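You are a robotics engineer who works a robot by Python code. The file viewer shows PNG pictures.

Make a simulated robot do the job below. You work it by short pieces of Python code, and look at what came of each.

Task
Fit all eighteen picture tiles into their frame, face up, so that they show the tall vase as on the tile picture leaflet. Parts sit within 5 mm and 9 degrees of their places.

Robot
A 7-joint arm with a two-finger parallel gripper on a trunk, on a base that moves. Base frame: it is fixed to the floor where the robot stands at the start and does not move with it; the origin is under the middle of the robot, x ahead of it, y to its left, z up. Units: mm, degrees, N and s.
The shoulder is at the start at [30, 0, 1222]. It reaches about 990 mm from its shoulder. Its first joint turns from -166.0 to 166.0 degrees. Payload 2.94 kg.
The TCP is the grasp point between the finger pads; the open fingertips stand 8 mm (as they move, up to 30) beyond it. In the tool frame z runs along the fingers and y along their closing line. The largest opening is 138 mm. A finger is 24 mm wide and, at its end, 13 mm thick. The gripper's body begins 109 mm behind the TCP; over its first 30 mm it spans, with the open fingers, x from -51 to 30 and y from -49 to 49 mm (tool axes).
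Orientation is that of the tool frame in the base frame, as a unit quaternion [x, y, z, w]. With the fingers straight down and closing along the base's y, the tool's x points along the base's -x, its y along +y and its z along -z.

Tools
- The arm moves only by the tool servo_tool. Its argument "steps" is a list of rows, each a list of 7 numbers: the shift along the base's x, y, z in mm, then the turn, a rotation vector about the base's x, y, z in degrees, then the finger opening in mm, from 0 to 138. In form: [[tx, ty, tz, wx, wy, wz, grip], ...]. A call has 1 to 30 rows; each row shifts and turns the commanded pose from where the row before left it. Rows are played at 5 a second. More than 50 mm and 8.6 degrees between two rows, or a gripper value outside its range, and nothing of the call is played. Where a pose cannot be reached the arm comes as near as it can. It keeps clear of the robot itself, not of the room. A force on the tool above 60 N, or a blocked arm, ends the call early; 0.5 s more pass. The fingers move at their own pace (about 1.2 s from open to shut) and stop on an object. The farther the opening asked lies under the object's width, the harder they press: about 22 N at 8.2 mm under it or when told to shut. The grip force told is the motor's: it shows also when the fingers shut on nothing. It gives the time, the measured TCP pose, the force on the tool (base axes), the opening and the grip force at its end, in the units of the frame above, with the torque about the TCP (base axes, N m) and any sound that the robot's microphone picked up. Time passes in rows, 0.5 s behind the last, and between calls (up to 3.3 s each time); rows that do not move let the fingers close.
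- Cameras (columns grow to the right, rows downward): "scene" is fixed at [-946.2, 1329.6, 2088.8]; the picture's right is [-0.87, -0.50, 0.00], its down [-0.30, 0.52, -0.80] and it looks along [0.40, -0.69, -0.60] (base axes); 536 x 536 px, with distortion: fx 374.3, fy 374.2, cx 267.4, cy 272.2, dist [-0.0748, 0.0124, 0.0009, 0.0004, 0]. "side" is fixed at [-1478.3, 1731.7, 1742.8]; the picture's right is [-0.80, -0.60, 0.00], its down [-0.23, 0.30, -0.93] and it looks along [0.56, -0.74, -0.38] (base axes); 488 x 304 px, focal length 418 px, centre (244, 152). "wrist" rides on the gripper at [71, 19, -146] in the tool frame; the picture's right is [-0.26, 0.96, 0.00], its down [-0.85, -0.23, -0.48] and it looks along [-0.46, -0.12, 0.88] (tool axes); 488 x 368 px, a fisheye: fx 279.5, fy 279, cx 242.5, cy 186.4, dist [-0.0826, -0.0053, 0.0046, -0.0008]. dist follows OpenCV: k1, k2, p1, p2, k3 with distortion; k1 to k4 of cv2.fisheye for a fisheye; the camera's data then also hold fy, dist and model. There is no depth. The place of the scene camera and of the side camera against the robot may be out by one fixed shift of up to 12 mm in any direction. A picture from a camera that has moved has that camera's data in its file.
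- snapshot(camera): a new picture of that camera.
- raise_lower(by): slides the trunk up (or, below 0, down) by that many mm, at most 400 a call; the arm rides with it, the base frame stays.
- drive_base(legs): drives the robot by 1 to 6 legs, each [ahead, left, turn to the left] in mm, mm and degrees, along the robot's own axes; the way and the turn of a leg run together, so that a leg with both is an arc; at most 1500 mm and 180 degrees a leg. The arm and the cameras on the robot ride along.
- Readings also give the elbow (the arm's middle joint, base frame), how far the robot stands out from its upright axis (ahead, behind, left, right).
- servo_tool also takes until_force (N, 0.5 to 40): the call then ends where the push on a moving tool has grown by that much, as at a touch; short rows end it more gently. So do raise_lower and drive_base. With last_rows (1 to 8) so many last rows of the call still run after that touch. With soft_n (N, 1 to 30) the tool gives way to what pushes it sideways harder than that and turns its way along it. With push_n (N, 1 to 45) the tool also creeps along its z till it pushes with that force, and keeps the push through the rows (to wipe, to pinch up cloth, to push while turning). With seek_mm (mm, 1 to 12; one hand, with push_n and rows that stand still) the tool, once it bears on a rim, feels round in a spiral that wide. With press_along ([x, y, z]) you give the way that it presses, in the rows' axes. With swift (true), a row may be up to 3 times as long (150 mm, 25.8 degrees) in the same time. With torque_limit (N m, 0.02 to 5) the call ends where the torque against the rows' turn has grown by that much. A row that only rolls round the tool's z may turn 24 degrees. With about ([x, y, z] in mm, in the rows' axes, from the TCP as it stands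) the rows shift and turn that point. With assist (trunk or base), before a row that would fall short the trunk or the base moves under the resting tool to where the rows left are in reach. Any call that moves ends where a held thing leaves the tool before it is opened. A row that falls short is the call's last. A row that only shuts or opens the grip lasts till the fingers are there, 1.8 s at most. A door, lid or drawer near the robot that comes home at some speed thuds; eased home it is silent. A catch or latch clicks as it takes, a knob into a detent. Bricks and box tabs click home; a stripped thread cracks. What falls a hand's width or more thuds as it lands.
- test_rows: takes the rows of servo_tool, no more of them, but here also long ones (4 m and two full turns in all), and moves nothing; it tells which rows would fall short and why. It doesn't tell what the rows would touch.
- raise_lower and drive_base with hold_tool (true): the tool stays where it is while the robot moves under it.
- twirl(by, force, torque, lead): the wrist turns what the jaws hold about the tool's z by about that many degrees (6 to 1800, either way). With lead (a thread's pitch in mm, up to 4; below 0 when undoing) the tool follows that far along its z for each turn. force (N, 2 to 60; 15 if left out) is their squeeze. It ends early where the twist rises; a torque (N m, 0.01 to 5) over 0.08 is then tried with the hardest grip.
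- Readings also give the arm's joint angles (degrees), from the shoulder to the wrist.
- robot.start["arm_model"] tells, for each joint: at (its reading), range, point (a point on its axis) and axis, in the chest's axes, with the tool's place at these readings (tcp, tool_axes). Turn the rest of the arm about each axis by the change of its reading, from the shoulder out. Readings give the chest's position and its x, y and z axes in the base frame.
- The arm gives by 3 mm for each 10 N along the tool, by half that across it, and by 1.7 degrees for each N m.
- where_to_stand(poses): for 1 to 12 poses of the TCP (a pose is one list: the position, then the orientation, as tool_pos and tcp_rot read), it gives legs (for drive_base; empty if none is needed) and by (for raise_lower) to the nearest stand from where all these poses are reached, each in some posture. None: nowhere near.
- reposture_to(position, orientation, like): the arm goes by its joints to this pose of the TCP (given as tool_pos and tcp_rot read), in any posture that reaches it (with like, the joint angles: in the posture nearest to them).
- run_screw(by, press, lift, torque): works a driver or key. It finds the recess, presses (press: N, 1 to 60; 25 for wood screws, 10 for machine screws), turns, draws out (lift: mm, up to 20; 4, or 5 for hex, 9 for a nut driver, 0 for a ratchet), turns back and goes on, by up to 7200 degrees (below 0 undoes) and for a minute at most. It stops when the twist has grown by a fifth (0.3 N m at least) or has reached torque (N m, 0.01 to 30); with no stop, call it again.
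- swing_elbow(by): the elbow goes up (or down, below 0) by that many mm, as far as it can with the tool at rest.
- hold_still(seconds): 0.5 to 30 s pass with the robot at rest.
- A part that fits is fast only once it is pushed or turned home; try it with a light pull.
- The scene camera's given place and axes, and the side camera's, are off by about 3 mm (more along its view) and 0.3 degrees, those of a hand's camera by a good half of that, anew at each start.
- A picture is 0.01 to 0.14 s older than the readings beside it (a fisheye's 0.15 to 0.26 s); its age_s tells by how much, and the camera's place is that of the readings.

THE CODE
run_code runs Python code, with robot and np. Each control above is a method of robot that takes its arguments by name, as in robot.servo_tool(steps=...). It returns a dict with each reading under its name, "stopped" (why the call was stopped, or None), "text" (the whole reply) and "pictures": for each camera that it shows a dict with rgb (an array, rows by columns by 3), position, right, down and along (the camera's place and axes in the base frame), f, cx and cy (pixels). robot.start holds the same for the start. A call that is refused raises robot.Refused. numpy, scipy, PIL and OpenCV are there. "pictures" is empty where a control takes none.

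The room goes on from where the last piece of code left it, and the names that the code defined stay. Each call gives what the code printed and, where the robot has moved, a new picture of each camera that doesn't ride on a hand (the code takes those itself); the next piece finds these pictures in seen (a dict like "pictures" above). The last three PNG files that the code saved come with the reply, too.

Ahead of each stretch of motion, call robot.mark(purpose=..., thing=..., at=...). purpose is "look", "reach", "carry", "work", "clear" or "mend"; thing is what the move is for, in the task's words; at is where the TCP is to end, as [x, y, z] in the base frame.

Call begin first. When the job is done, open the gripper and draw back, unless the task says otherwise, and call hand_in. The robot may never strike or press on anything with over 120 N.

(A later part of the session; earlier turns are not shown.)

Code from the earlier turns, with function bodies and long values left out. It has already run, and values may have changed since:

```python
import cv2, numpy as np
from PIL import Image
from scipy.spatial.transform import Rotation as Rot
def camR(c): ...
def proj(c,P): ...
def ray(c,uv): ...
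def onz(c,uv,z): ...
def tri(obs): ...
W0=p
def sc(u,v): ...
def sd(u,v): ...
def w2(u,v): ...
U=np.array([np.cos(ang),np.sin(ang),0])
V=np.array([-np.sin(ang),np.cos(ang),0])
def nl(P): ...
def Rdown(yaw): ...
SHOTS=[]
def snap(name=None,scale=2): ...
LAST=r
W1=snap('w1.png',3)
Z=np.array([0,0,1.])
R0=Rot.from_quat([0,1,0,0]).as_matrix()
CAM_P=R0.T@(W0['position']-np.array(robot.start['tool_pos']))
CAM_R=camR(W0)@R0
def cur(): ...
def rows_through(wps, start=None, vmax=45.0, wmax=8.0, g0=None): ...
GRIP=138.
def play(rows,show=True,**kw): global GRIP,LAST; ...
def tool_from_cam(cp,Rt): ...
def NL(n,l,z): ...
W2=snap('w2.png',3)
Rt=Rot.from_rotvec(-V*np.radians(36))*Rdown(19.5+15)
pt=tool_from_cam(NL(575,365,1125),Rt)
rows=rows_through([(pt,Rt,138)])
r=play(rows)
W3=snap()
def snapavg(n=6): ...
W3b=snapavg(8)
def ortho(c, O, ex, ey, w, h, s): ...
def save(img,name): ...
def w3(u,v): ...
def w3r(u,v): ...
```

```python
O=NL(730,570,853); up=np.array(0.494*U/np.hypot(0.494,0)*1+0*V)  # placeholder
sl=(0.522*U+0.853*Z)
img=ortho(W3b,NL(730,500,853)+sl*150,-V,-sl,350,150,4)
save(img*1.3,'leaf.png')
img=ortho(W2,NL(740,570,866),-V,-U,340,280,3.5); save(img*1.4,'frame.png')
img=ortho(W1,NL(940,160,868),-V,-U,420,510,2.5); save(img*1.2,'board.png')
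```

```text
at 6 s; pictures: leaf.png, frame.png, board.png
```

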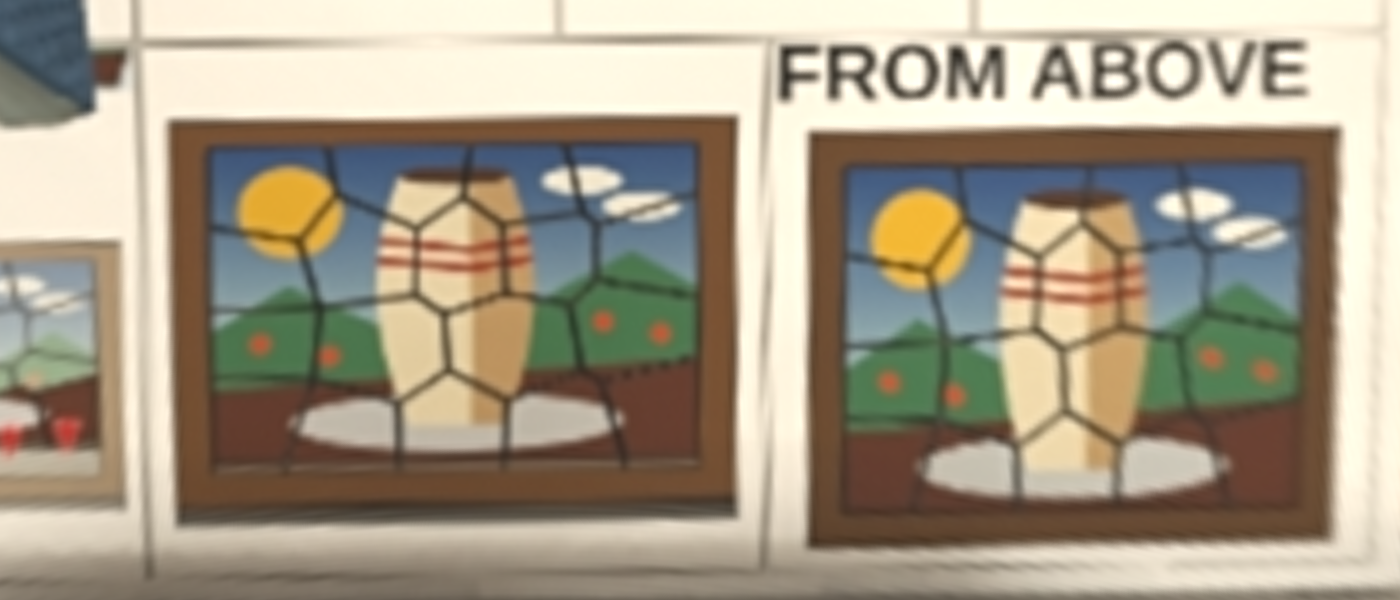

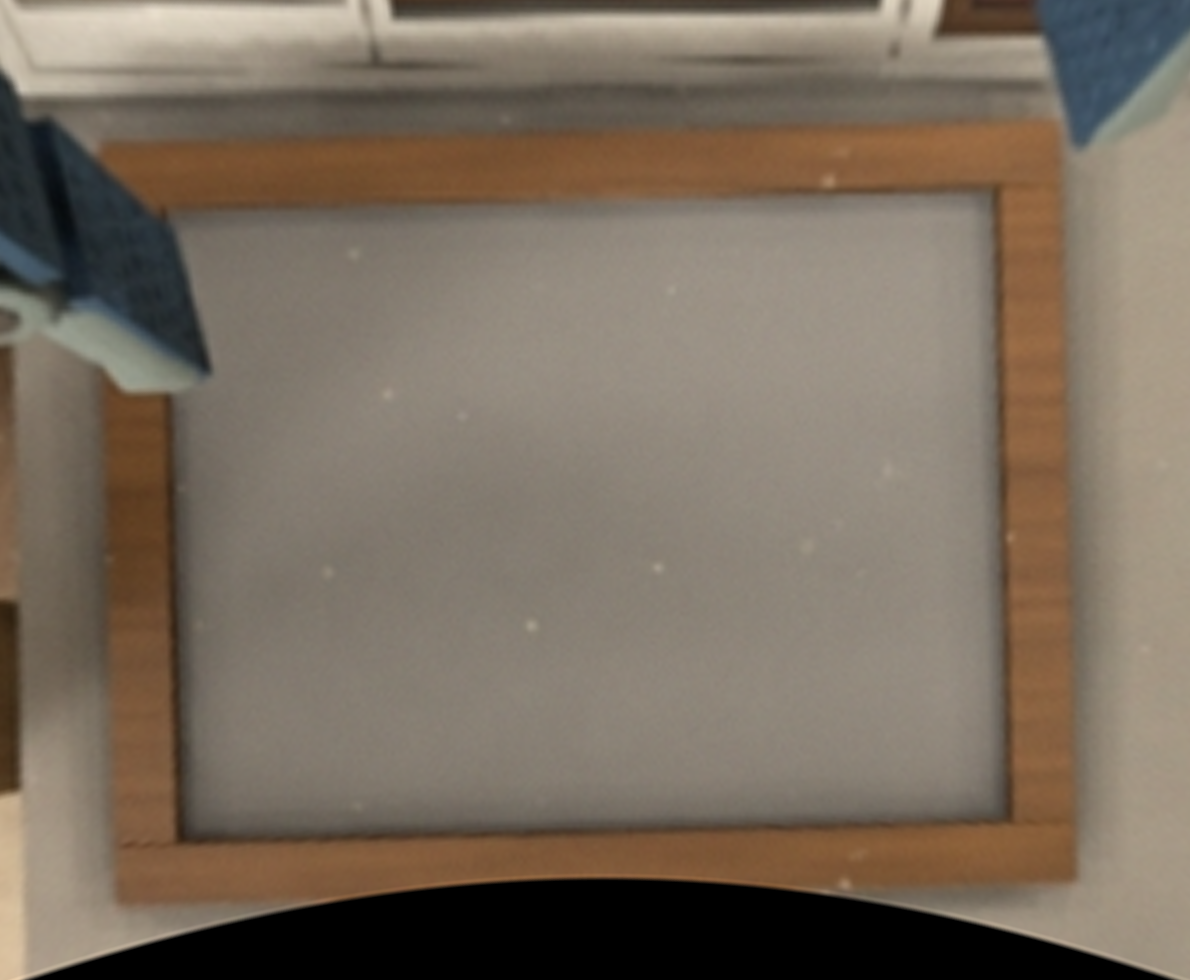

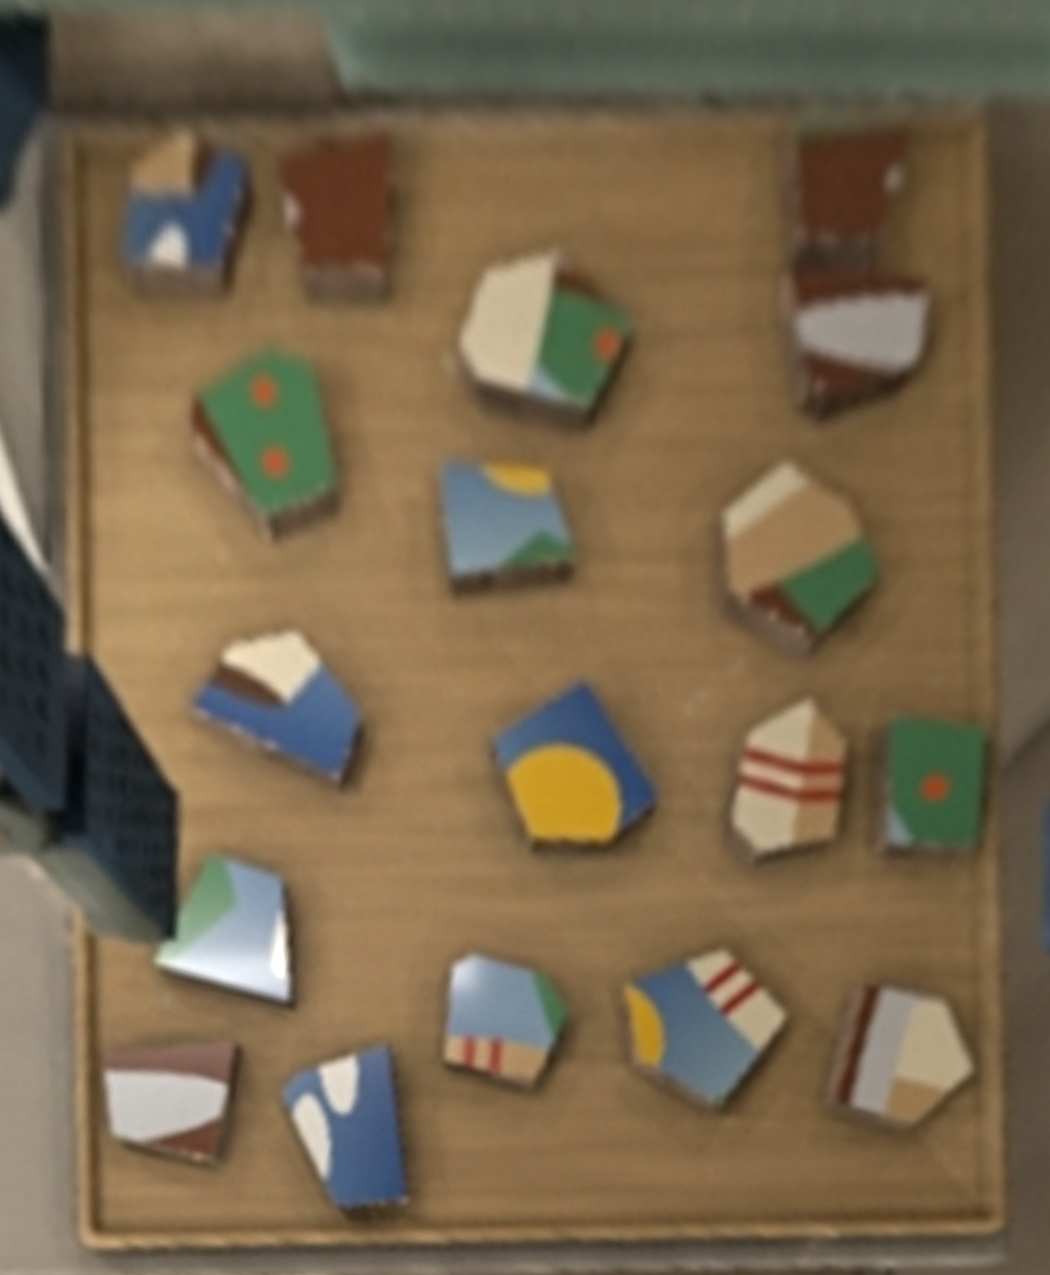

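```python
from PIL import ImageDraw
def grid_img(img,s,x0=0,y0=0,step=20):
    im=Image.fromarray(np.clip(img,0,255).astype(np.uint8)); return im
def sharpen(img,sig,amt=1.0):
    return img+amt*(img-cv2.GaussianBlur(img,(0,0),sig))
LO=NL(730,500,853)+sl*150
def leaf_pt(u,v): return LO-V*(u/4)-sl*(v/4)
def leaf_rect(corners,W=238,H=181,s=5,m=22,c=W3b):
    src=np.float32([[0,0],[W,0],[W,H],[0,H]]); Hm=cv2.getPerspectiveTransform(src,np.float32(corners))
    jj,ii=np.meshgrid(np.arange(int((W+2*m)*s)),np.arange(int((H+2*m)*s)))
    xy=np.stack([(jj.ravel()+.5)/s-m,(ii.ravel()+.5)/s-m],1)
    uv=cv2.perspectiveTransform(xy[None].astype(np.float64),Hm)[0]
    P=LO-V*(uv[:,:1]/4)-sl*(uv[:,1:]/4)
    q=proj(c,P).astype(np.float32).reshape(ii.shape+(2,))
    return cv2.remap(c['rgb'].astype(np.float32),q[...,0],q[...,1],cv2.INTER_LANCZOS4)
LA=leaf_rect([(845,166),(1304,162),(1299,506),(845,514)]); save(sharpen(LA,10,1.0)*1.5,'la.png')
LB=leaf_rect([(209,147),(699,143),(699,463),(213,466)]); save(sharpen(LB,10,1.0)*1.5,'lb.png')
```

```text
at 6 s; pictures: la.png, lb.png
```

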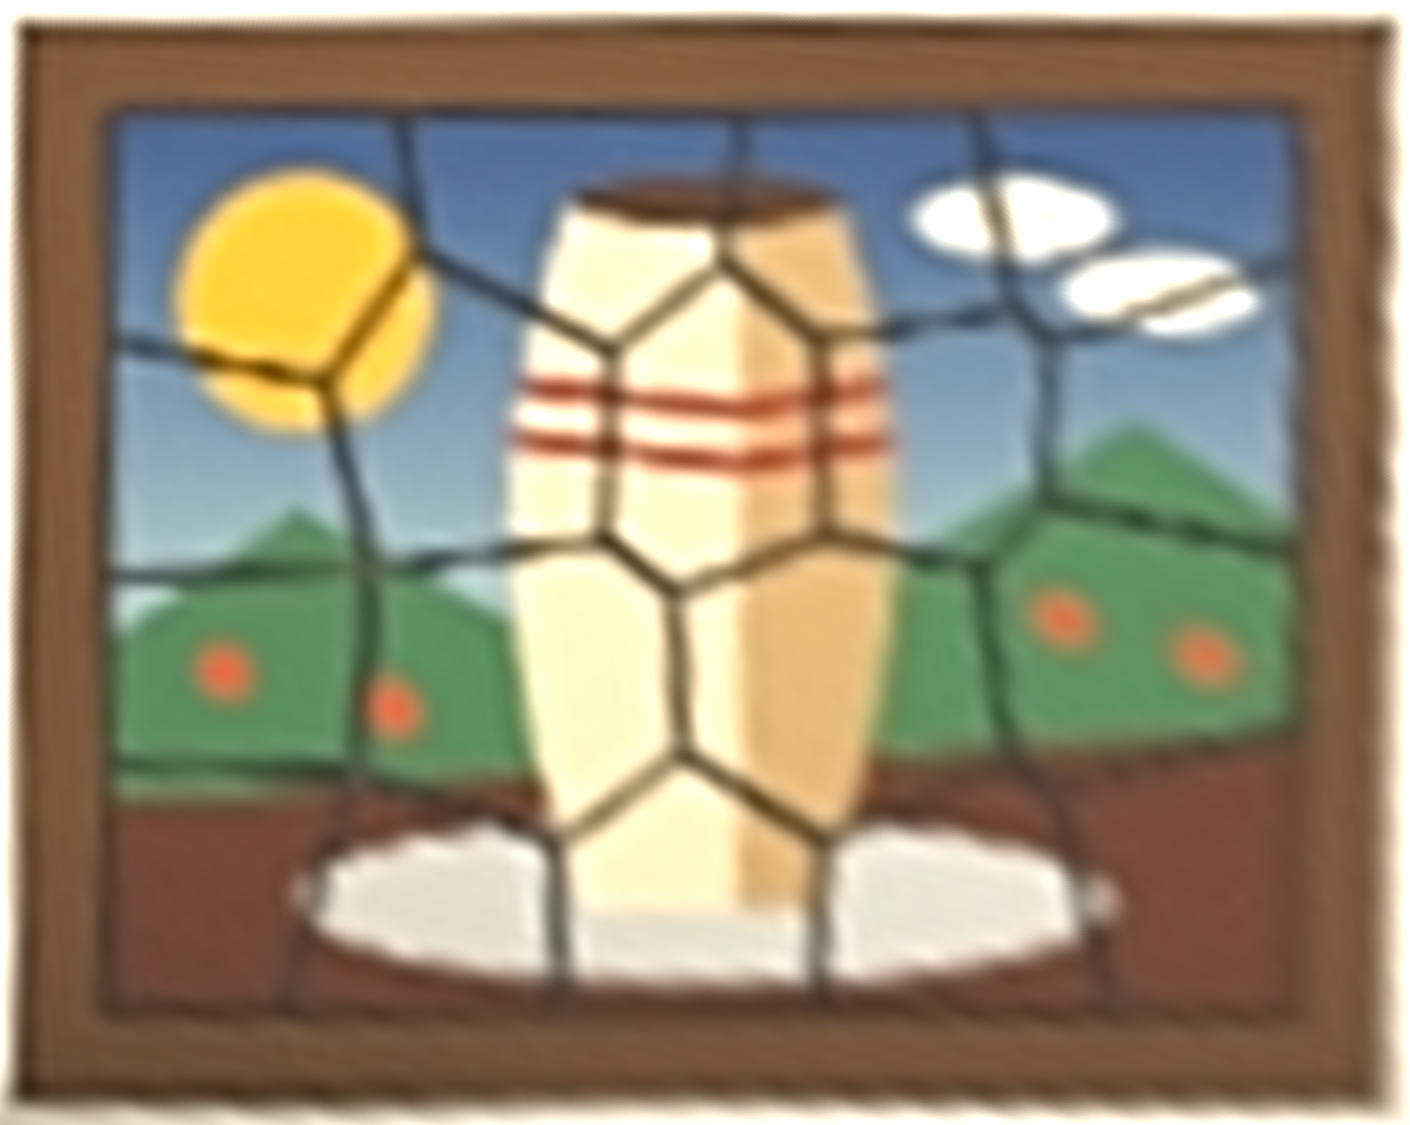

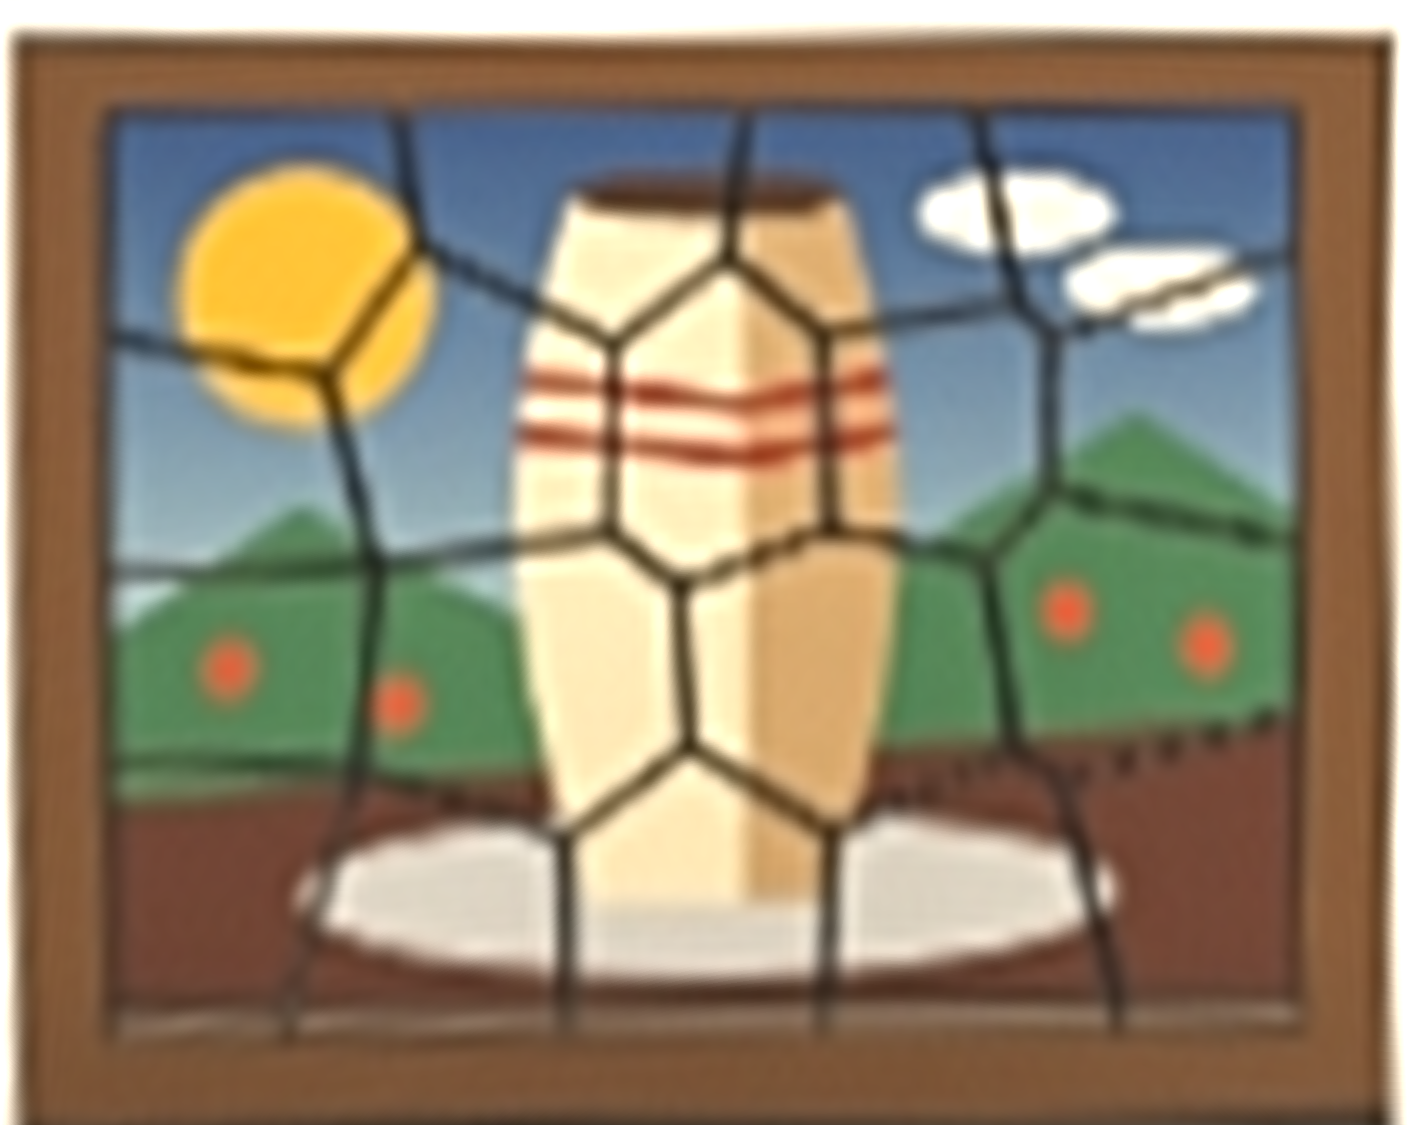

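```python
from scipy.optimize import least_squares
NAMES=['A1','A2','A3','A4','B1','B2','B3','B4','B5','C1','C2','C3','C4','D1','D2','D3','D4','D5']
IDX={n:i for i,n in enumerate(NAMES)}
VX=[((402,110),'A1 A2'),((742,110),'A2 A3'),((975,110),'A3 A4'),((110,343),'A1 B1'),((110,578),'B1 C1'),((110,762),'C1 D1'),
((1300,255),'A4 B5'),((1300,553),'B5 C4'),((1300,722),'C4 D5'),((288,1015),'D1 D2'),((560,1015),'D2 D3'),((818,1015),'D3 D4'),((1115,1015),'D4 D5'),
((420,252),'A1 A2 B2'),((325,383),'A1 B1 B2'),((613,352),'A2 B2 B3'),((724,262),'A2 A3 B3'),((822,340),'A3 B3 B4'),((1010,305),'A3 A4 B4'),((1050,345),'A4 B4 B5'),
((372,570),'B1 B2 C1 C2'),((607,538),'B2 B3 C2'),((677,595),'B3 C2 C3'),((826,537),'B3 B4 C3'),((980,567),'B4 C3 C4'),((1047,503),'B4 B5 C4'),((353,775),'C1 C2 D1 D2'),
((557,845),'C2 D2 D3'),((685,755),'C2 C3 D3'),((828,845),'C3 D3 D4'),((1010,760),'C3 C4 D4'),((1055,790),'C4 D4 D5')]
# picture coords: x right, y up, origin in the middle
def la2mm(q): return np.array([(q[0]-705)/5,-(q[1]-562.5)/5])
seed0=np.array([la2mm(q) for q in [(260,230),(570,210),(860,220),(1150,210),(220,470),(470,420),(715,430),(930,430),(1170,420),(230,670),(520,690),(850,690),(1150,630),(220,880),(440,900),(690,900),(940,900),(1200,880)]])
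def resv(x):
    S=x.reshape(-1,2); r=[]
    for q,nm in VX:
        P=la2mm(q); ids=[IDX[n] for n in nm.split()]
        for a in range(len(ids)):
            i,j=ids[a],ids[(a+1)%len(ids)]
            d=S[j]-S[i]; r.append((P-(S[i]+S[j])/2)@d/np.linalg.norm(d))
    return np.r_[r,0.01*(x-seed0.ravel())]
sol=least_squares(resv,seed0.ravel()); SEED=sol.x.reshape(-1,2); print(np.std(sol.fun[:-36]),np.abs(sol.fun[:-36]).max()); print(SEED-seed0)
def clip(poly,n,d):
    out=[]; s=poly@n-d
    for a in range(len(poly)):
        b=(a+1)%len(poly)
        if s[a]<=0: out.append(poly[a])
        if (s[a]<0)!=(s[b]<0) and s[a]!=0 : out.append(poly[a]+(poly[b]-poly[a])*s[a]/(s[a]-s[b]))
    return np.array(out)
def cell(S,i,W,H,g):
    poly=np.array([[-W/2+g,-H/2+g],[W/2-g,-H/2+g],[W/2-g,H/2-g],[-W/2+g,H/2-g]])
    for j in range(len(S)):
        if j!=i:
            d=S[j]-S[i]; d=d/np.linalg.norm(d); poly=clip(poly,d,(S[i]+S[j])/2@d-g)
    return poly
def centroid(p):
    q=np.roll(p,-1,0); cr=p[:,0]*q[:,1]-q[:,0]*p[:,1]; return ((p+q)*cr[:,None]).sum(0)/(3*cr.sum())
im=Image.fromarray(np.clip(LA*1.5,0,255).astype(np.uint8)); dr=ImageDraw.Draw(im)
for i,nm in enumerate(NAMES):
    pl=cell(SEED,i,238,181,1.0); q=[(705+5*a,562.5-5*b) for a,b in pl]; dr.line(q+q[:1],fill=(0,255,255)); c=centroid(pl); dr.text((705+5*c[0],562-5*c[1]),nm,fill=(255,0,255))
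im.resize((940,750),Image.LANCZOS).save('la.png')
```

```text
0.22330973658831055 0.5886503130398613
[[-2.1  -3.5 ]
 [ 2.38  0.19]
 [ 3.05 -4.75]
 [-7.08  1.82]
 [-3.34 -2.47]
 [ 1.59  1.97]
 [ 5.48  3.04]
 [-4.95  4.01]
 [ 4.14  1.09]
 [-4.2   0.63]
 [-0.64 -1.56]
 [-0.88  1.61]
 [-1.04 -1.61]
 [-4.17  2.19]
 [-0.76 -6.79]
 [-1.52 -5.89]
 [ 4.48 -7.8 ]
 [ 1.98  1.28]]
at 6 s; pictures: la.png
```

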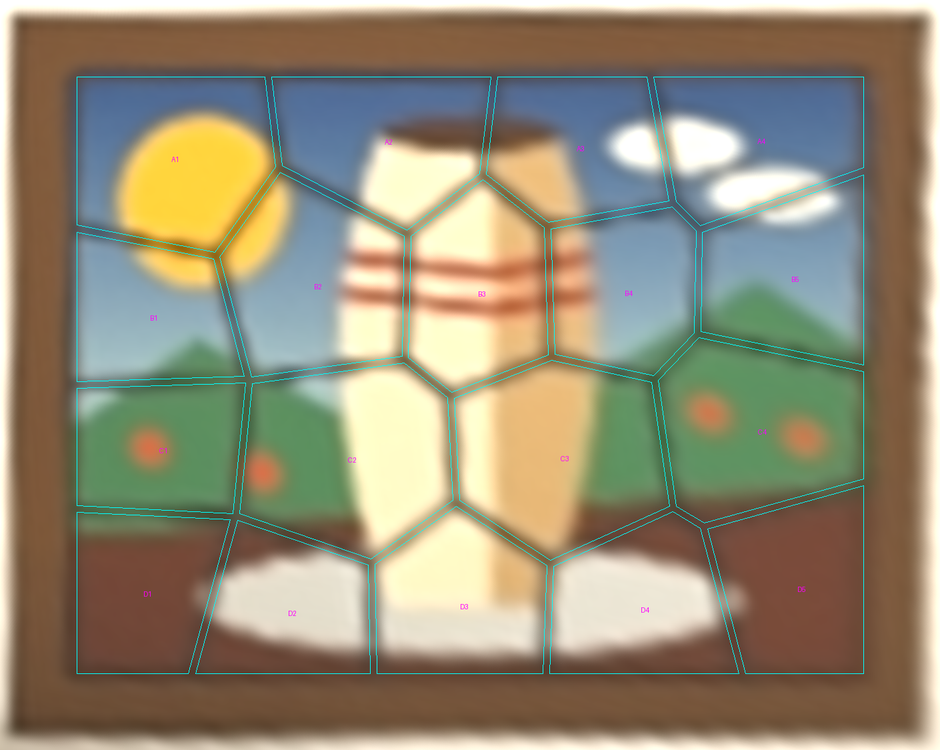

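```python
from scipy.ndimage import map_coordinates
from matplotlib.path import Path as MPath
```

```text
Traceback (most recent call last):
  File "code12", line 3, in <module>
    from matplotlib.path import Path as MPath
ModuleNotFoundError: No module named 'matplotlib'
at 6 s; pictures: none, as the robot has not moved
```

```python
from scipy.ndimage import map_coordinates
FW,FH,GAP=238.,181.,1.0
def rot2(t): c,s=np.cos(t),np.sin(t); return np.array([[c,-s],[s,c]])
def inside(poly,pts,m=0):
    e=np.roll(poly,-1,0)-poly; L=np.linalg.norm(e,axis=1); ok=L>1e-6
    n=np.stack([e[:,1],-e[:,0]],1)[ok]/L[ok,None]
    return (pts@n.T-(poly[ok]*n).sum(1)).max(1)<=-m
def samp(img,uv,order=1):
    return np.stack([map_coordinates(img[...,k].astype(np.float32),[uv[:,1],uv[:,0]],order=order,mode='nearest') for k in range(3)],1)
POLY={n:cell(SEED,i,FW,FH,GAP) for i,n in enumerate(NAMES)}
CEN={n:centroid(POLY[n]) for n in NAMES}
def tex_pts(n,step=1.5,m=2.5):
    pl=POLY[n]; xs,ys=np.meshgrid(np.arange(pl[:,0].min(),pl[:,0].max(),step),np.arange(pl[:,1].min(),pl[:,1].max(),step))
    q=np.stack([xs.ravel(),ys.ravel()],1); q=q[inside(pl,q,m)]
    col=samp(LA,np.stack([705+5*q[:,0]-.5,562.5-5*q[:,1]-.5],1))
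    return q-CEN[n],col
def bo(u,v): return NL(940-v/2.5,160-u/2.5,868)
guess=dict(A1=(575,770),A2=(280,705),A3=(185,200),A4=(350,1130),B1=(505,515),B2=(700,1025),B3=(790,780),B4=(505,1020),B5=(235,930),C1=(935,780),C2=(540,325),C3=(795,545),C4=(268,425),D3=(905,1055))
def world(pose,q,z): 
    xy=q@rot2(pose[2]).T+pose[:2]; return np.c_[xy,np.full(len(xy),z)]
def match(n,c,p0,z):
    q,col=tex_pts(n); best=[]
    out=np.concatenate([ (POLY[n]-CEN[n]) ])
    def res(p):
        o=samp(c['rgb'],proj(c,world(p,q,z))); g=(o*col).sum(0)/(col*col).sum(0); g=np.clip(g,0.8,1.6)
        return (o-col*g).ravel()
    for th in np.radians(np.arange(0,360,15)):
        s=least_squares(res,[p0[0],p0[1],th],x_scale=[1,1,.03],diff_step=None,max_nfev=12,loss='soft_l1',f_scale=15)
        if np.linalg.norm(s.x[:2]-p0[:2])<8: best.append((s.cost/len(q),s.x))
    best.sort(key=lambda t:t[0]); return best[0]
TP={}
for n,g in guess.items():
    cst,x=match(n,W1,bo(*g),868); TP[n]=x; print(n,round(cst),x[:2],round(np.degrees(x[2])%360,1))
for g in [(170,1100),(860,325),(338,200),(850,185)]:
    for n in ['D1','D2','D4','D5']:
        try:
            cst,x=match(n,W1,bo(*g),868); print(g,n,round(cst),x[:2],round(np.degrees(x[2])%360,1))
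        except Exception as e: print(g,n,'none')
```

```text
A1 40 [618.79 145.01] 229.8
A2 30 [606.44 264.14] 85.2
A3 22 [780.96 368.01] 183.6
A4 80 [455.58 182.  ] 206.1
B1 20 [704.49 206.74] 295.6
B2 45 [540.75  63.24] 335.5
B3 34 [644.14  62.91] 279.7
B4 292 [514.26 138.54] 0.4
B5 451 [513.24 251.97] 175.9
C1 8 [663.06   7.88] 16.2
C2 22 [780.11 215.4 ] 87.9
C3 17 [731.91  90.04] 237.7
C4 25 [706.93 305.92] 222.7
D3 32 [555.82 -16.62] 184.8
(170, 1100) D1 none
(170, 1100) D2 185 [441.86 255.31] 115.1
(170, 1100) D4 185 [438.16 253.18] 294.2
(170, 1100) D5 1334 [445.37 248.96] 105.6
(860, 325) D1 909 [830.46  96.27] 167.3
(860, 325) D2 49 [819.28  98.01] 288.6
(860, 325) D4 28 [824.    97.61] 106.3
(860, 325) D5 827 [820.81 102.75] 197.7
(338, 200) D1 23 [809.07 309.76] 295.4
(338, 200) D2 none
(338, 200) D4 none
(338, 200) D5 14 [802.8  309.03] 288.6
(850, 185) D1 23 [879.64 122.17] 291.7
(850, 185) D2 none
(850, 185) D4 none
(850, 185) D5 36 [872.62 119.19] 111.3
at 6 s; pictures: none, as the robot has not moved
```

```python
TP['D2']=np.array([441.86,255.31,np.radians(115.1)]); TP['D4']=np.array([824.,97.61,np.radians(106.3)])
TP['D5']=np.array([802.8,309.03,np.radians(288.6)]); TP['D1']=np.array([879.64,122.17,np.radians(291.7)])
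def overlay(c,n0,l0,w,h,z,s,polys,name,gain=1.3,ret=False):
    O=NL(n0,l0,z); img=ortho(c,O,-V,-U,w,h,s)
    im=Image.fromarray(np.clip(img*gain,0,255).astype(np.uint8)); dr=ImageDraw.Draw(im)
    for nm,P,col in polys:
        P=np.asarray(P); 
        if P.shape[1]==3 and np.abs(P[:,2]-z).max()>1e-6:
            P=c['position']+(P-c['position'])*((z-c['position'][2])/(P[:,2]-c['position'][2]))[:,None]
        q=[(float((p-O)@-V*s-.5),float((p-O)@-U*s-.5)) for p in P]; dr.line(q+q[:1],fill=col)
        if nm: dr.text(tuple(np.mean(q,0)),nm,fill=(255,0,255))
    if ret: return im
    im.save(name)
overlay(W1,910,140,390,460,868,2.8,[(n,world(TP[n],POLY[n]-CEN[n],868),(0,255,255)) for n in NAMES],'board.png')
```

```text
at 6 s; pictures: board.png
```

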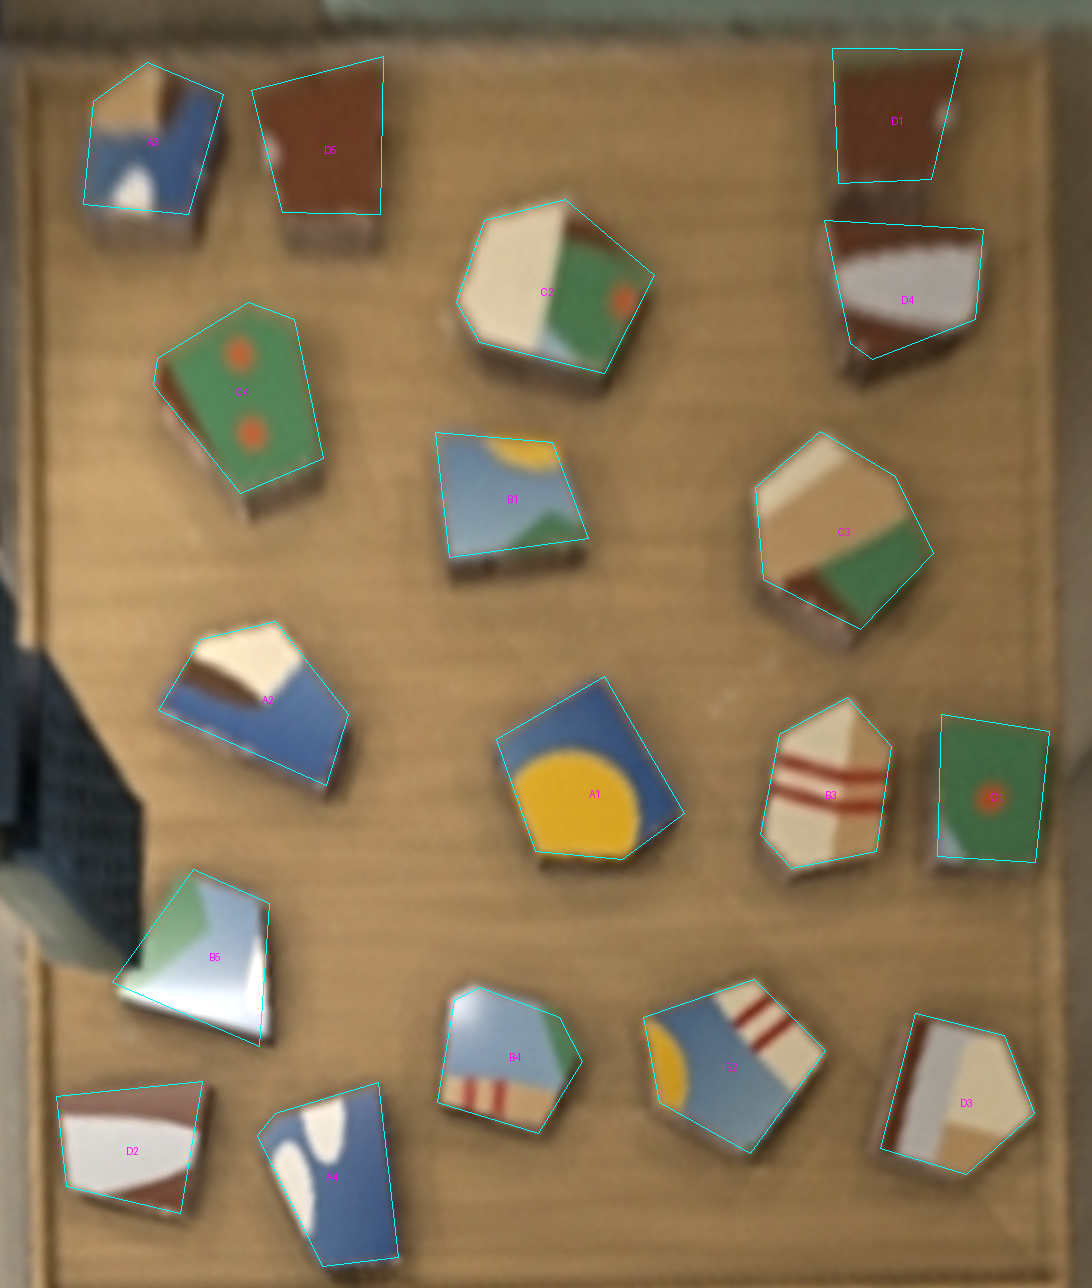

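```python
CT=dict(W0); CT['position']=np.array([71.,19,-146]); CT['position']=CAM_P.copy()
CT['right'],CT['down'],CT['along']=CAM_R
def tool_of(c):
    Rm=camR(c).T@CAM_R   # tool->base
    return Rm
for c in (W0,W1,W2,W3):
    Rm=tool_of(c); tp=c.get('tool_pos',np.array(robot.start['tool_pos']))
    print(Rm.T@(c['position']-tp), Rot.from_matrix(Rm).as_quat().round(4).tolist(), c.get('tcp_rot'))
for q,y in [((410,553),-69.15),((452,635),-69.15),((1040,398),69.15),((1050,495),69.15),((402,726),-69.15),((1113,565),69.15)]:
    d=ray(CT,w3(*q))[0]; t=(y-CT['position'][1])/d[1]; print(q,CT['position']+t*d)
def edges(pl):
    e=np.roll(pl,-1,0)-pl; L=np.linalg.norm(e,axis=1); t=e/L[:,None]; return t,np.stack([t[:,1],-t[:,0]],1),L
def grasps(n):
    pl=POLY[n]-CEN[n]; t,nr,L=edges(pl); out=[]
    for i in range(len(pl)):
        if L[i]<14: continue
        a=pl@t[i]; dpt=pl@nr[i]; j=np.argmin(dpt); lo,hi=a[i],a[(i+1)%len(pl)]
        w=dpt[i]-dpt[j]
        # slopes of the two edges at the far vertex
        s1=np.degrees(np.arccos(np.clip(-nr[j]@nr[i],-1,1))); s0=np.degrees(np.arccos(np.clip(-nr[j-1]@nr[i],-1,1)))
        out.append((i,round(np.degrees(np.arctan2(nr[i,1],nr[i,0]))%360),'w',round(w,1),'edge',round(lo),round(hi),'vertex at',round(a[j],1),'slopes',round(s0),round(s1),'len',round(L[j-1]),round(L[j])))
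    return out
for n in NAMES:
    print(n,CEN[n])
    for g in grasps(n): print('   ',*g)
```

```text
[  70.41   20.51 -145.1 ] [0.0, 1.0, 0.0, 0.0] None
[  69.76   20.96 -146.96] [-0.1641, 0.9864, -0.0001, -0.001] [-0.16  0.99  0.   -0.  ]
[  69.4    20.22 -145.36] [-0.2944, 0.9557, -0.0015, -0.0003] [-0.29  0.96 -0.    0.  ]
[  70.76   20.17 -146.9 ] [-0.2849, 0.9072, 0.0172, 0.3089] [-0.28  0.91  0.02  0.31]
(410, 553) [ 10.27 -69.15   8.68]
(452, 635) [-12.82 -69.15   9.83]
(1040, 398) [ 9.71 69.15  8.99]
(1050, 495) [-13.07  69.15   9.91]
(402, 726) [-10.99 -69.15 -26.2 ]
(1113, 565) [-10.38  69.15 -26.18]
A1 [-89.68  65.88]
    0 7 w 61.3 edge -7 20 vertex at -17.6 slopes 7 72 len 45 42
    1 90 w 52.7 edge -28 28 vertex at -13.1 slopes 11 55 len 42 31
    2 180 w 59.7 edge -24 21 vertex at 3.5 slopes 35 7 len 31 27
    3 259 w 54.7 edge -24 18 vertex at 23.1 slopes 72 11 len 27 57
    4 325 w 64.3 edge -16 15 vertex at 2.8 slopes 55 35 len 57 45
A2 [-25.7   71.04]
    0 353 w 65.4 edge -7 22 vertex at 14.4 slopes 83 13 len 66 27
    1 90 w 46.1 edge -32 34 vertex at -6.8 slopes 27 38 len 42 28
    2 187 w 65.4 edge -22 5 vertex at -14.7 slopes 13 83 len 29 66
    3 243 w 52.6 edge -23 19 vertex at 20.0 slopes 69 27 len 29 66
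    4 308 w 61.4 edge -12 16 vertex at -15.3 slopes 38 59 len 66 27
A3 [31.97 69.05]
    0 10 w 52.6 edge -21 16 vertex at -3.9 slopes 17 42 len 29 24
    1 90 w 43.8 edge -21 24 vertex at 8.4 slopes 38 10 len 24 37
    2 173 w 55.5 edge -18 12 vertex at 13.4 slopes 73 17 len 37 38
    3 232 w 52.7 edge -16 8 vertex at 4.2 slopes 42 38 len 38 45
    4 280 w 45.8 edge -12 24 vertex at -19.6 slopes 10 73 len 45 29
A4 [86.2  71.15]
    0 0 w 62.8 edge -9 18 vertex at 18.3 slopes 90 10 len 63 38
    1 90 w 44.8 edge -32 31 vertex at 17.1 slopes 45 20 len 10 52
    2 190 w 61.9 edge -24 15 vertex at -12.5 slopes 10 80 len 27 63
    4 290 w 46.8 edge -25 27 vertex at -23.1 slopes 20 81 len 63 38
B1 [-96.05  18.13]
    0 15 w 49.1 edge -25 11 vertex at -13.9 slopes 15 77 len 45 50
    1 79 w 44.0 edge -16 26 vertex at 17.7 slopes 79 13 len 45 50
    2 180 w 50.3 edge -25 20 vertex at 18.6 slopes 88 15 len 50 36
    3 272 w 44.8 edge -23 28 vertex at -21.2 slopes 13 88 len 42 45
B2 [-46.76  27.57]
    0 359 w 55.2 edge -22 14 vertex at 7.4 slopes 34 16 len 31 37
    1 63 w 58.4 edge -18 24 vertex at 3.8 slopes 48 35 len 37 46
    2 145 w 61.9 edge -21 10 vertex at 2.6 slopes 47 34 len 46 36
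    3 195 w 55.0 edge -15 22 vertex at -6.7 slopes 16 48 len 36 42
    4 278 w 59.7 edge -22 23 vertex at -5.7 slopes 35 47 len 42 31
B3 [ 2.31 25.39]
    0 2 w 41.9 edge -20 18 vertex at -19.6 slopes 3 50 len 37 16
    1 52 w 56.0 edge -4 19 vertex at -12.5 slopes 1 59 len 16 31
    2 128 w 53.4 edge -22 6 vertex at -4.8 slopes 17 54 len 31 38
    3 179 w 41.9 edge -16 21 vertex at 18.9 slopes 68 3 len 31 38
    4 231 w 55.9 edge -4 13 vertex at 4.0 slopes 50 1 len 38 23
    5 291 w 56.0 edge -18 13 vertex at 13.4 slopes 59 17 len 23 27
B4 [46.42 25.58]
    0 359 w 43.5 edge -13 18 vertex at 17.9 slopes 79 3 len 37 38
    2 100 w 48.8 edge -18 18 vertex at -3.9 slopes 23 36 len 30 18
    3 182 w 43.4 edge -19 19 vertex at -16.9 slopes 3 43 len 31 10
    4 258 w 50.6 edge -16 14 vertex at 8.6 slopes 33 23 len 10 37
    5 316 w 52.6 edge -13 5 vertex at -2.0 slopes 36 45 len 37 38
B5 [96.31 29.88]
    0 0 w 48.7 edge -27 30 vertex at -16.8 slopes 1 78 len 30 50
    1 110 w 53.7 edge -31 21 vertex at -11.4 slopes 31 70 len 50 57
    2 179 w 48.8 edge -13 17 vertex at 26.5 slopes 101 1 len 50 57
    3 258 w 55.8 edge -23 27 vertex at 15.2 slopes 78 31 len 57 51
C1 [-93.17 -21.55]
    0 354 w 50.3 edge -18 22 vertex at 15.0 slopes 82 6 len 51 35
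    1 92 w 39.0 edge -26 24 vertex at -21.4 slopes 5 82 len 47 39
    2 180 w 50.7 edge -18 18 vertex at -19.1 slopes 6 92 len 39 51
    3 267 w 39.2 edge -24 23 vertex at 25.0 slopes 93 5 len 39 51
C2 [-36.55 -24.33]
    0 3 w 64.1 edge -15 16 vertex at -15.7 slopes 8 68 len 39 42
    1 51 w 66.2 edge -12 4 vertex at 14.8 slopes 57 20 len 39 42
    2 98 w 56.9 edge -20 26 vertex at -2.7 slopes 27 28 len 42 30
    3 174 w 63.3 edge -19 20 vertex at 10.1 slopes 49 8 len 30 31
    4 251 w 58.8 edge -25 16 vertex at 6.9 slopes 20 27 len 17 46
    5 306 w 63.5 edge -12 18 vertex at -10.7 slopes 28 49 len 46 39
C3 [ 27.27 -24.05]
    0 8 w 62.2 edge -20 18 vertex at -9.0 slopes 6 48 len 31 33
    1 78 w 58.7 edge -22 9 vertex at -3.7 slopes 21 37 len 33 39
    2 111 w 55.8 edge -8 24 vertex at 14.3 slopes 55 3 len 33 39
    3 183 w 63.0 edge -19 12 vertex at 16.9 slopes 68 6 len 39 38
    4 237 w 61.3 edge -18 15 vertex at 10.7 slopes 48 21 len 38 31
    5 294 w 56.2 edge -16 23 vertex at -22.0 slopes 3 68 len 31 31
C4 [ 86.48 -15.94]
    0 0 w 61.6 edge -15 17 vertex at 14.2 slopes 44 8 len 18 38
    1 78 w 54.0 edge -27 23 vertex at 10.2 slopes 20 27 len 10 50
    2 136 w 64.9 edge -7 10 vertex at -10.7 slopes 31 44 len 50 32
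    3 188 w 61.3 edge -18 20 vertex at -12.2 slopes 8 70 len 32 50
    5 285 w 53.9 edge -23 26 vertex at -10.0 slopes 27 31 len 50 18
D1 [-98.03 -64.65]
    0 270 w 48.3 edge -20 14 vertex at -20.0 slopes 3 90 len 46 48
    1 345 w 45.1 edge -20 27 vertex at 17.3 slopes 77 15 len 46 48
    2 87 w 48.2 edge -25 21 vertex at 18.7 slopes 87 3 len 48 34
    3 180 w 46.2 edge -23 25 vertex at -21.2 slopes 15 87 len 48 46
D2 [-54.69 -70.42]
    0 270 w 46.0 edge -28 25 vertex at -15.1 slopes 19 75 len 42 48
    1 1 w 52.5 edge -20 13 vertex at -18.6 slopes 16 89 len 48 53
    2 71 w 47.6 edge -19 23 vertex at 20.0 slopes 86 19 len 48 53
    3 165 w 50.6 edge -22 26 vertex at 11.8 slopes 75 16 len 53 33
D3 [ -2.95 -68.39]
    0 270 w 50.2 edge -25 25 vertex at -1.2 slopes 33 36 len 33 30
    1 358 w 51.5 edge -20 12 vertex at 10.8 slopes 52 3 len 30 33
    2 57 w 54.9 edge -16 17 vertex at 9.2 slopes 56 33 len 33 50
    3 126 w 56.0 edge -16 14 vertex at -8.0 slopes 36 52 len 50 32
    4 181 w 51.5 edge -12 21 vertex at -10.6 slopes 3 56 len 32 33
D4 [ 51.25 -69.42]
    0 270 w 48.4 edge -27 29 vertex at 9.7 slopes 31 24 len 10 39
    1 15 w 54.8 edge -27 18 vertex at -12.4 slopes 17 75 len 32 57
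    3 114 w 52.2 edge -21 19 vertex at -18.5 slopes 24 80 len 57 45
    4 178 w 56.7 edge -11 21 vertex at 19.1 slopes 88 17 len 57 45
D5 [ 98.11 -63.17]
    0 270 w 56.3 edge -15 20 vertex at 19.9 slopes 90 15 len 56 48
    1 0 w 46.7 edge -26 30 vertex at 17.1 slopes 75 15 len 48 45
    2 105 w 54.3 edge -27 21 vertex at -12.2 slopes 15 75 len 35 56
    3 195 w 48.5 edge -23 22 vertex at -23.9 slopes 15 91 len 56 48
at 6 s; pictures: none, as the robot has not moved
```

```python
def tool_est(c):
    Rm=tool_of(c); return c['position']-Rm@np.array([70.2,20.5,-146.1]), Rot.from_matrix(Rm)
def grasp_geom(n,ei,t):
    pl=POLY[n]-CEN[n]; tt,nr,L=edges(pl); a=tt[ei]; m=nr[ei]
    strip=clip(clip(pl,a,t+12),-a,-(t-12)); d=strip@m
    return a*t+m*(d.max()+d.min())/2, np.arctan2(m[1],m[0]), d.max()-d.min()
gc,ga,gw=grasp_geom('A1',2,2)
pw=world(TP['A1'],gc[None],0)[0]; psi=(np.degrees(ga+TP['A1'][2])-90+90)%180-90
print(pw,psi,gw)
hov=pw+Z*935
mid=(NL(700,110,995),Rot.from_rotvec(-V*np.radians(10))*Rdown(5),138)
rows=rows_through([mid]); rows2=rows_through([(hov,Rdown(psi),78)],start=mid[:2])
print(robot.test_rows(steps=rows+rows2)['text'])
robot.mark(purpose='reach',thing='sun tile (top row, left)',at=[float(x) for x in hov])
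play(rows); W4=snapavg(5)
play(rows_through([(hov,Rdown(psi),78)],start=tool_est(W4))); W5=snapavg(5)
for c,nm in((W4,'w4.png'),(W5,'w5.png')):
    print(tool_est(c)[0],tool_est(c)[1].as_quat().round(4).tolist())
    im=Image.fromarray(np.clip(c['rgb']*1.15,0,255).astype(np.uint8)).resize((488*3,368*3),Image.LANCZOS); dr=ImageDraw.Draw(im)
    for n in NAMES:
        q=[tuple((x+.5)*3-.5) for x in proj(c,world(TP[n],POLY[n]-CEN[n],868))]; dr.line(q+q[:1],fill=(0,255,255))
    im.save(nm)
```

```text
[616.29 145.15   0.  ] -40.16784486161966 59.65141980223948
every row is in reach
t 7.5 pos [622.5, 335.3, 994.8] q [-0.046, 0.995, 0.024, 0.084] F [-0.7, -0.1, 0.1] w 138.3 gf 0.0 J [-3.2, 32.4, 2.9, 107.4, -5.1, 30.4, 23.3] stopped None
t 9.1 pos [614.0, 146.7, 932.6] q [0.346, 0.938, -0.001, -0.005] F [-0.1, 1.5, -0.2] w 77.7 gf 0.1 J [10.6, 39.0, -7.0, 108.3, 8.0, 33.7, 36.6] stopped None
[624.2  335.54 994.39] [-0.0457, 0.9951, 0.0248, 0.0845]
[612.6  147.42 932.76] [0.3456, 0.9384, -0.001, -0.0045]
at 9 s; pictures: scene, side, w4.png, w5.png
```

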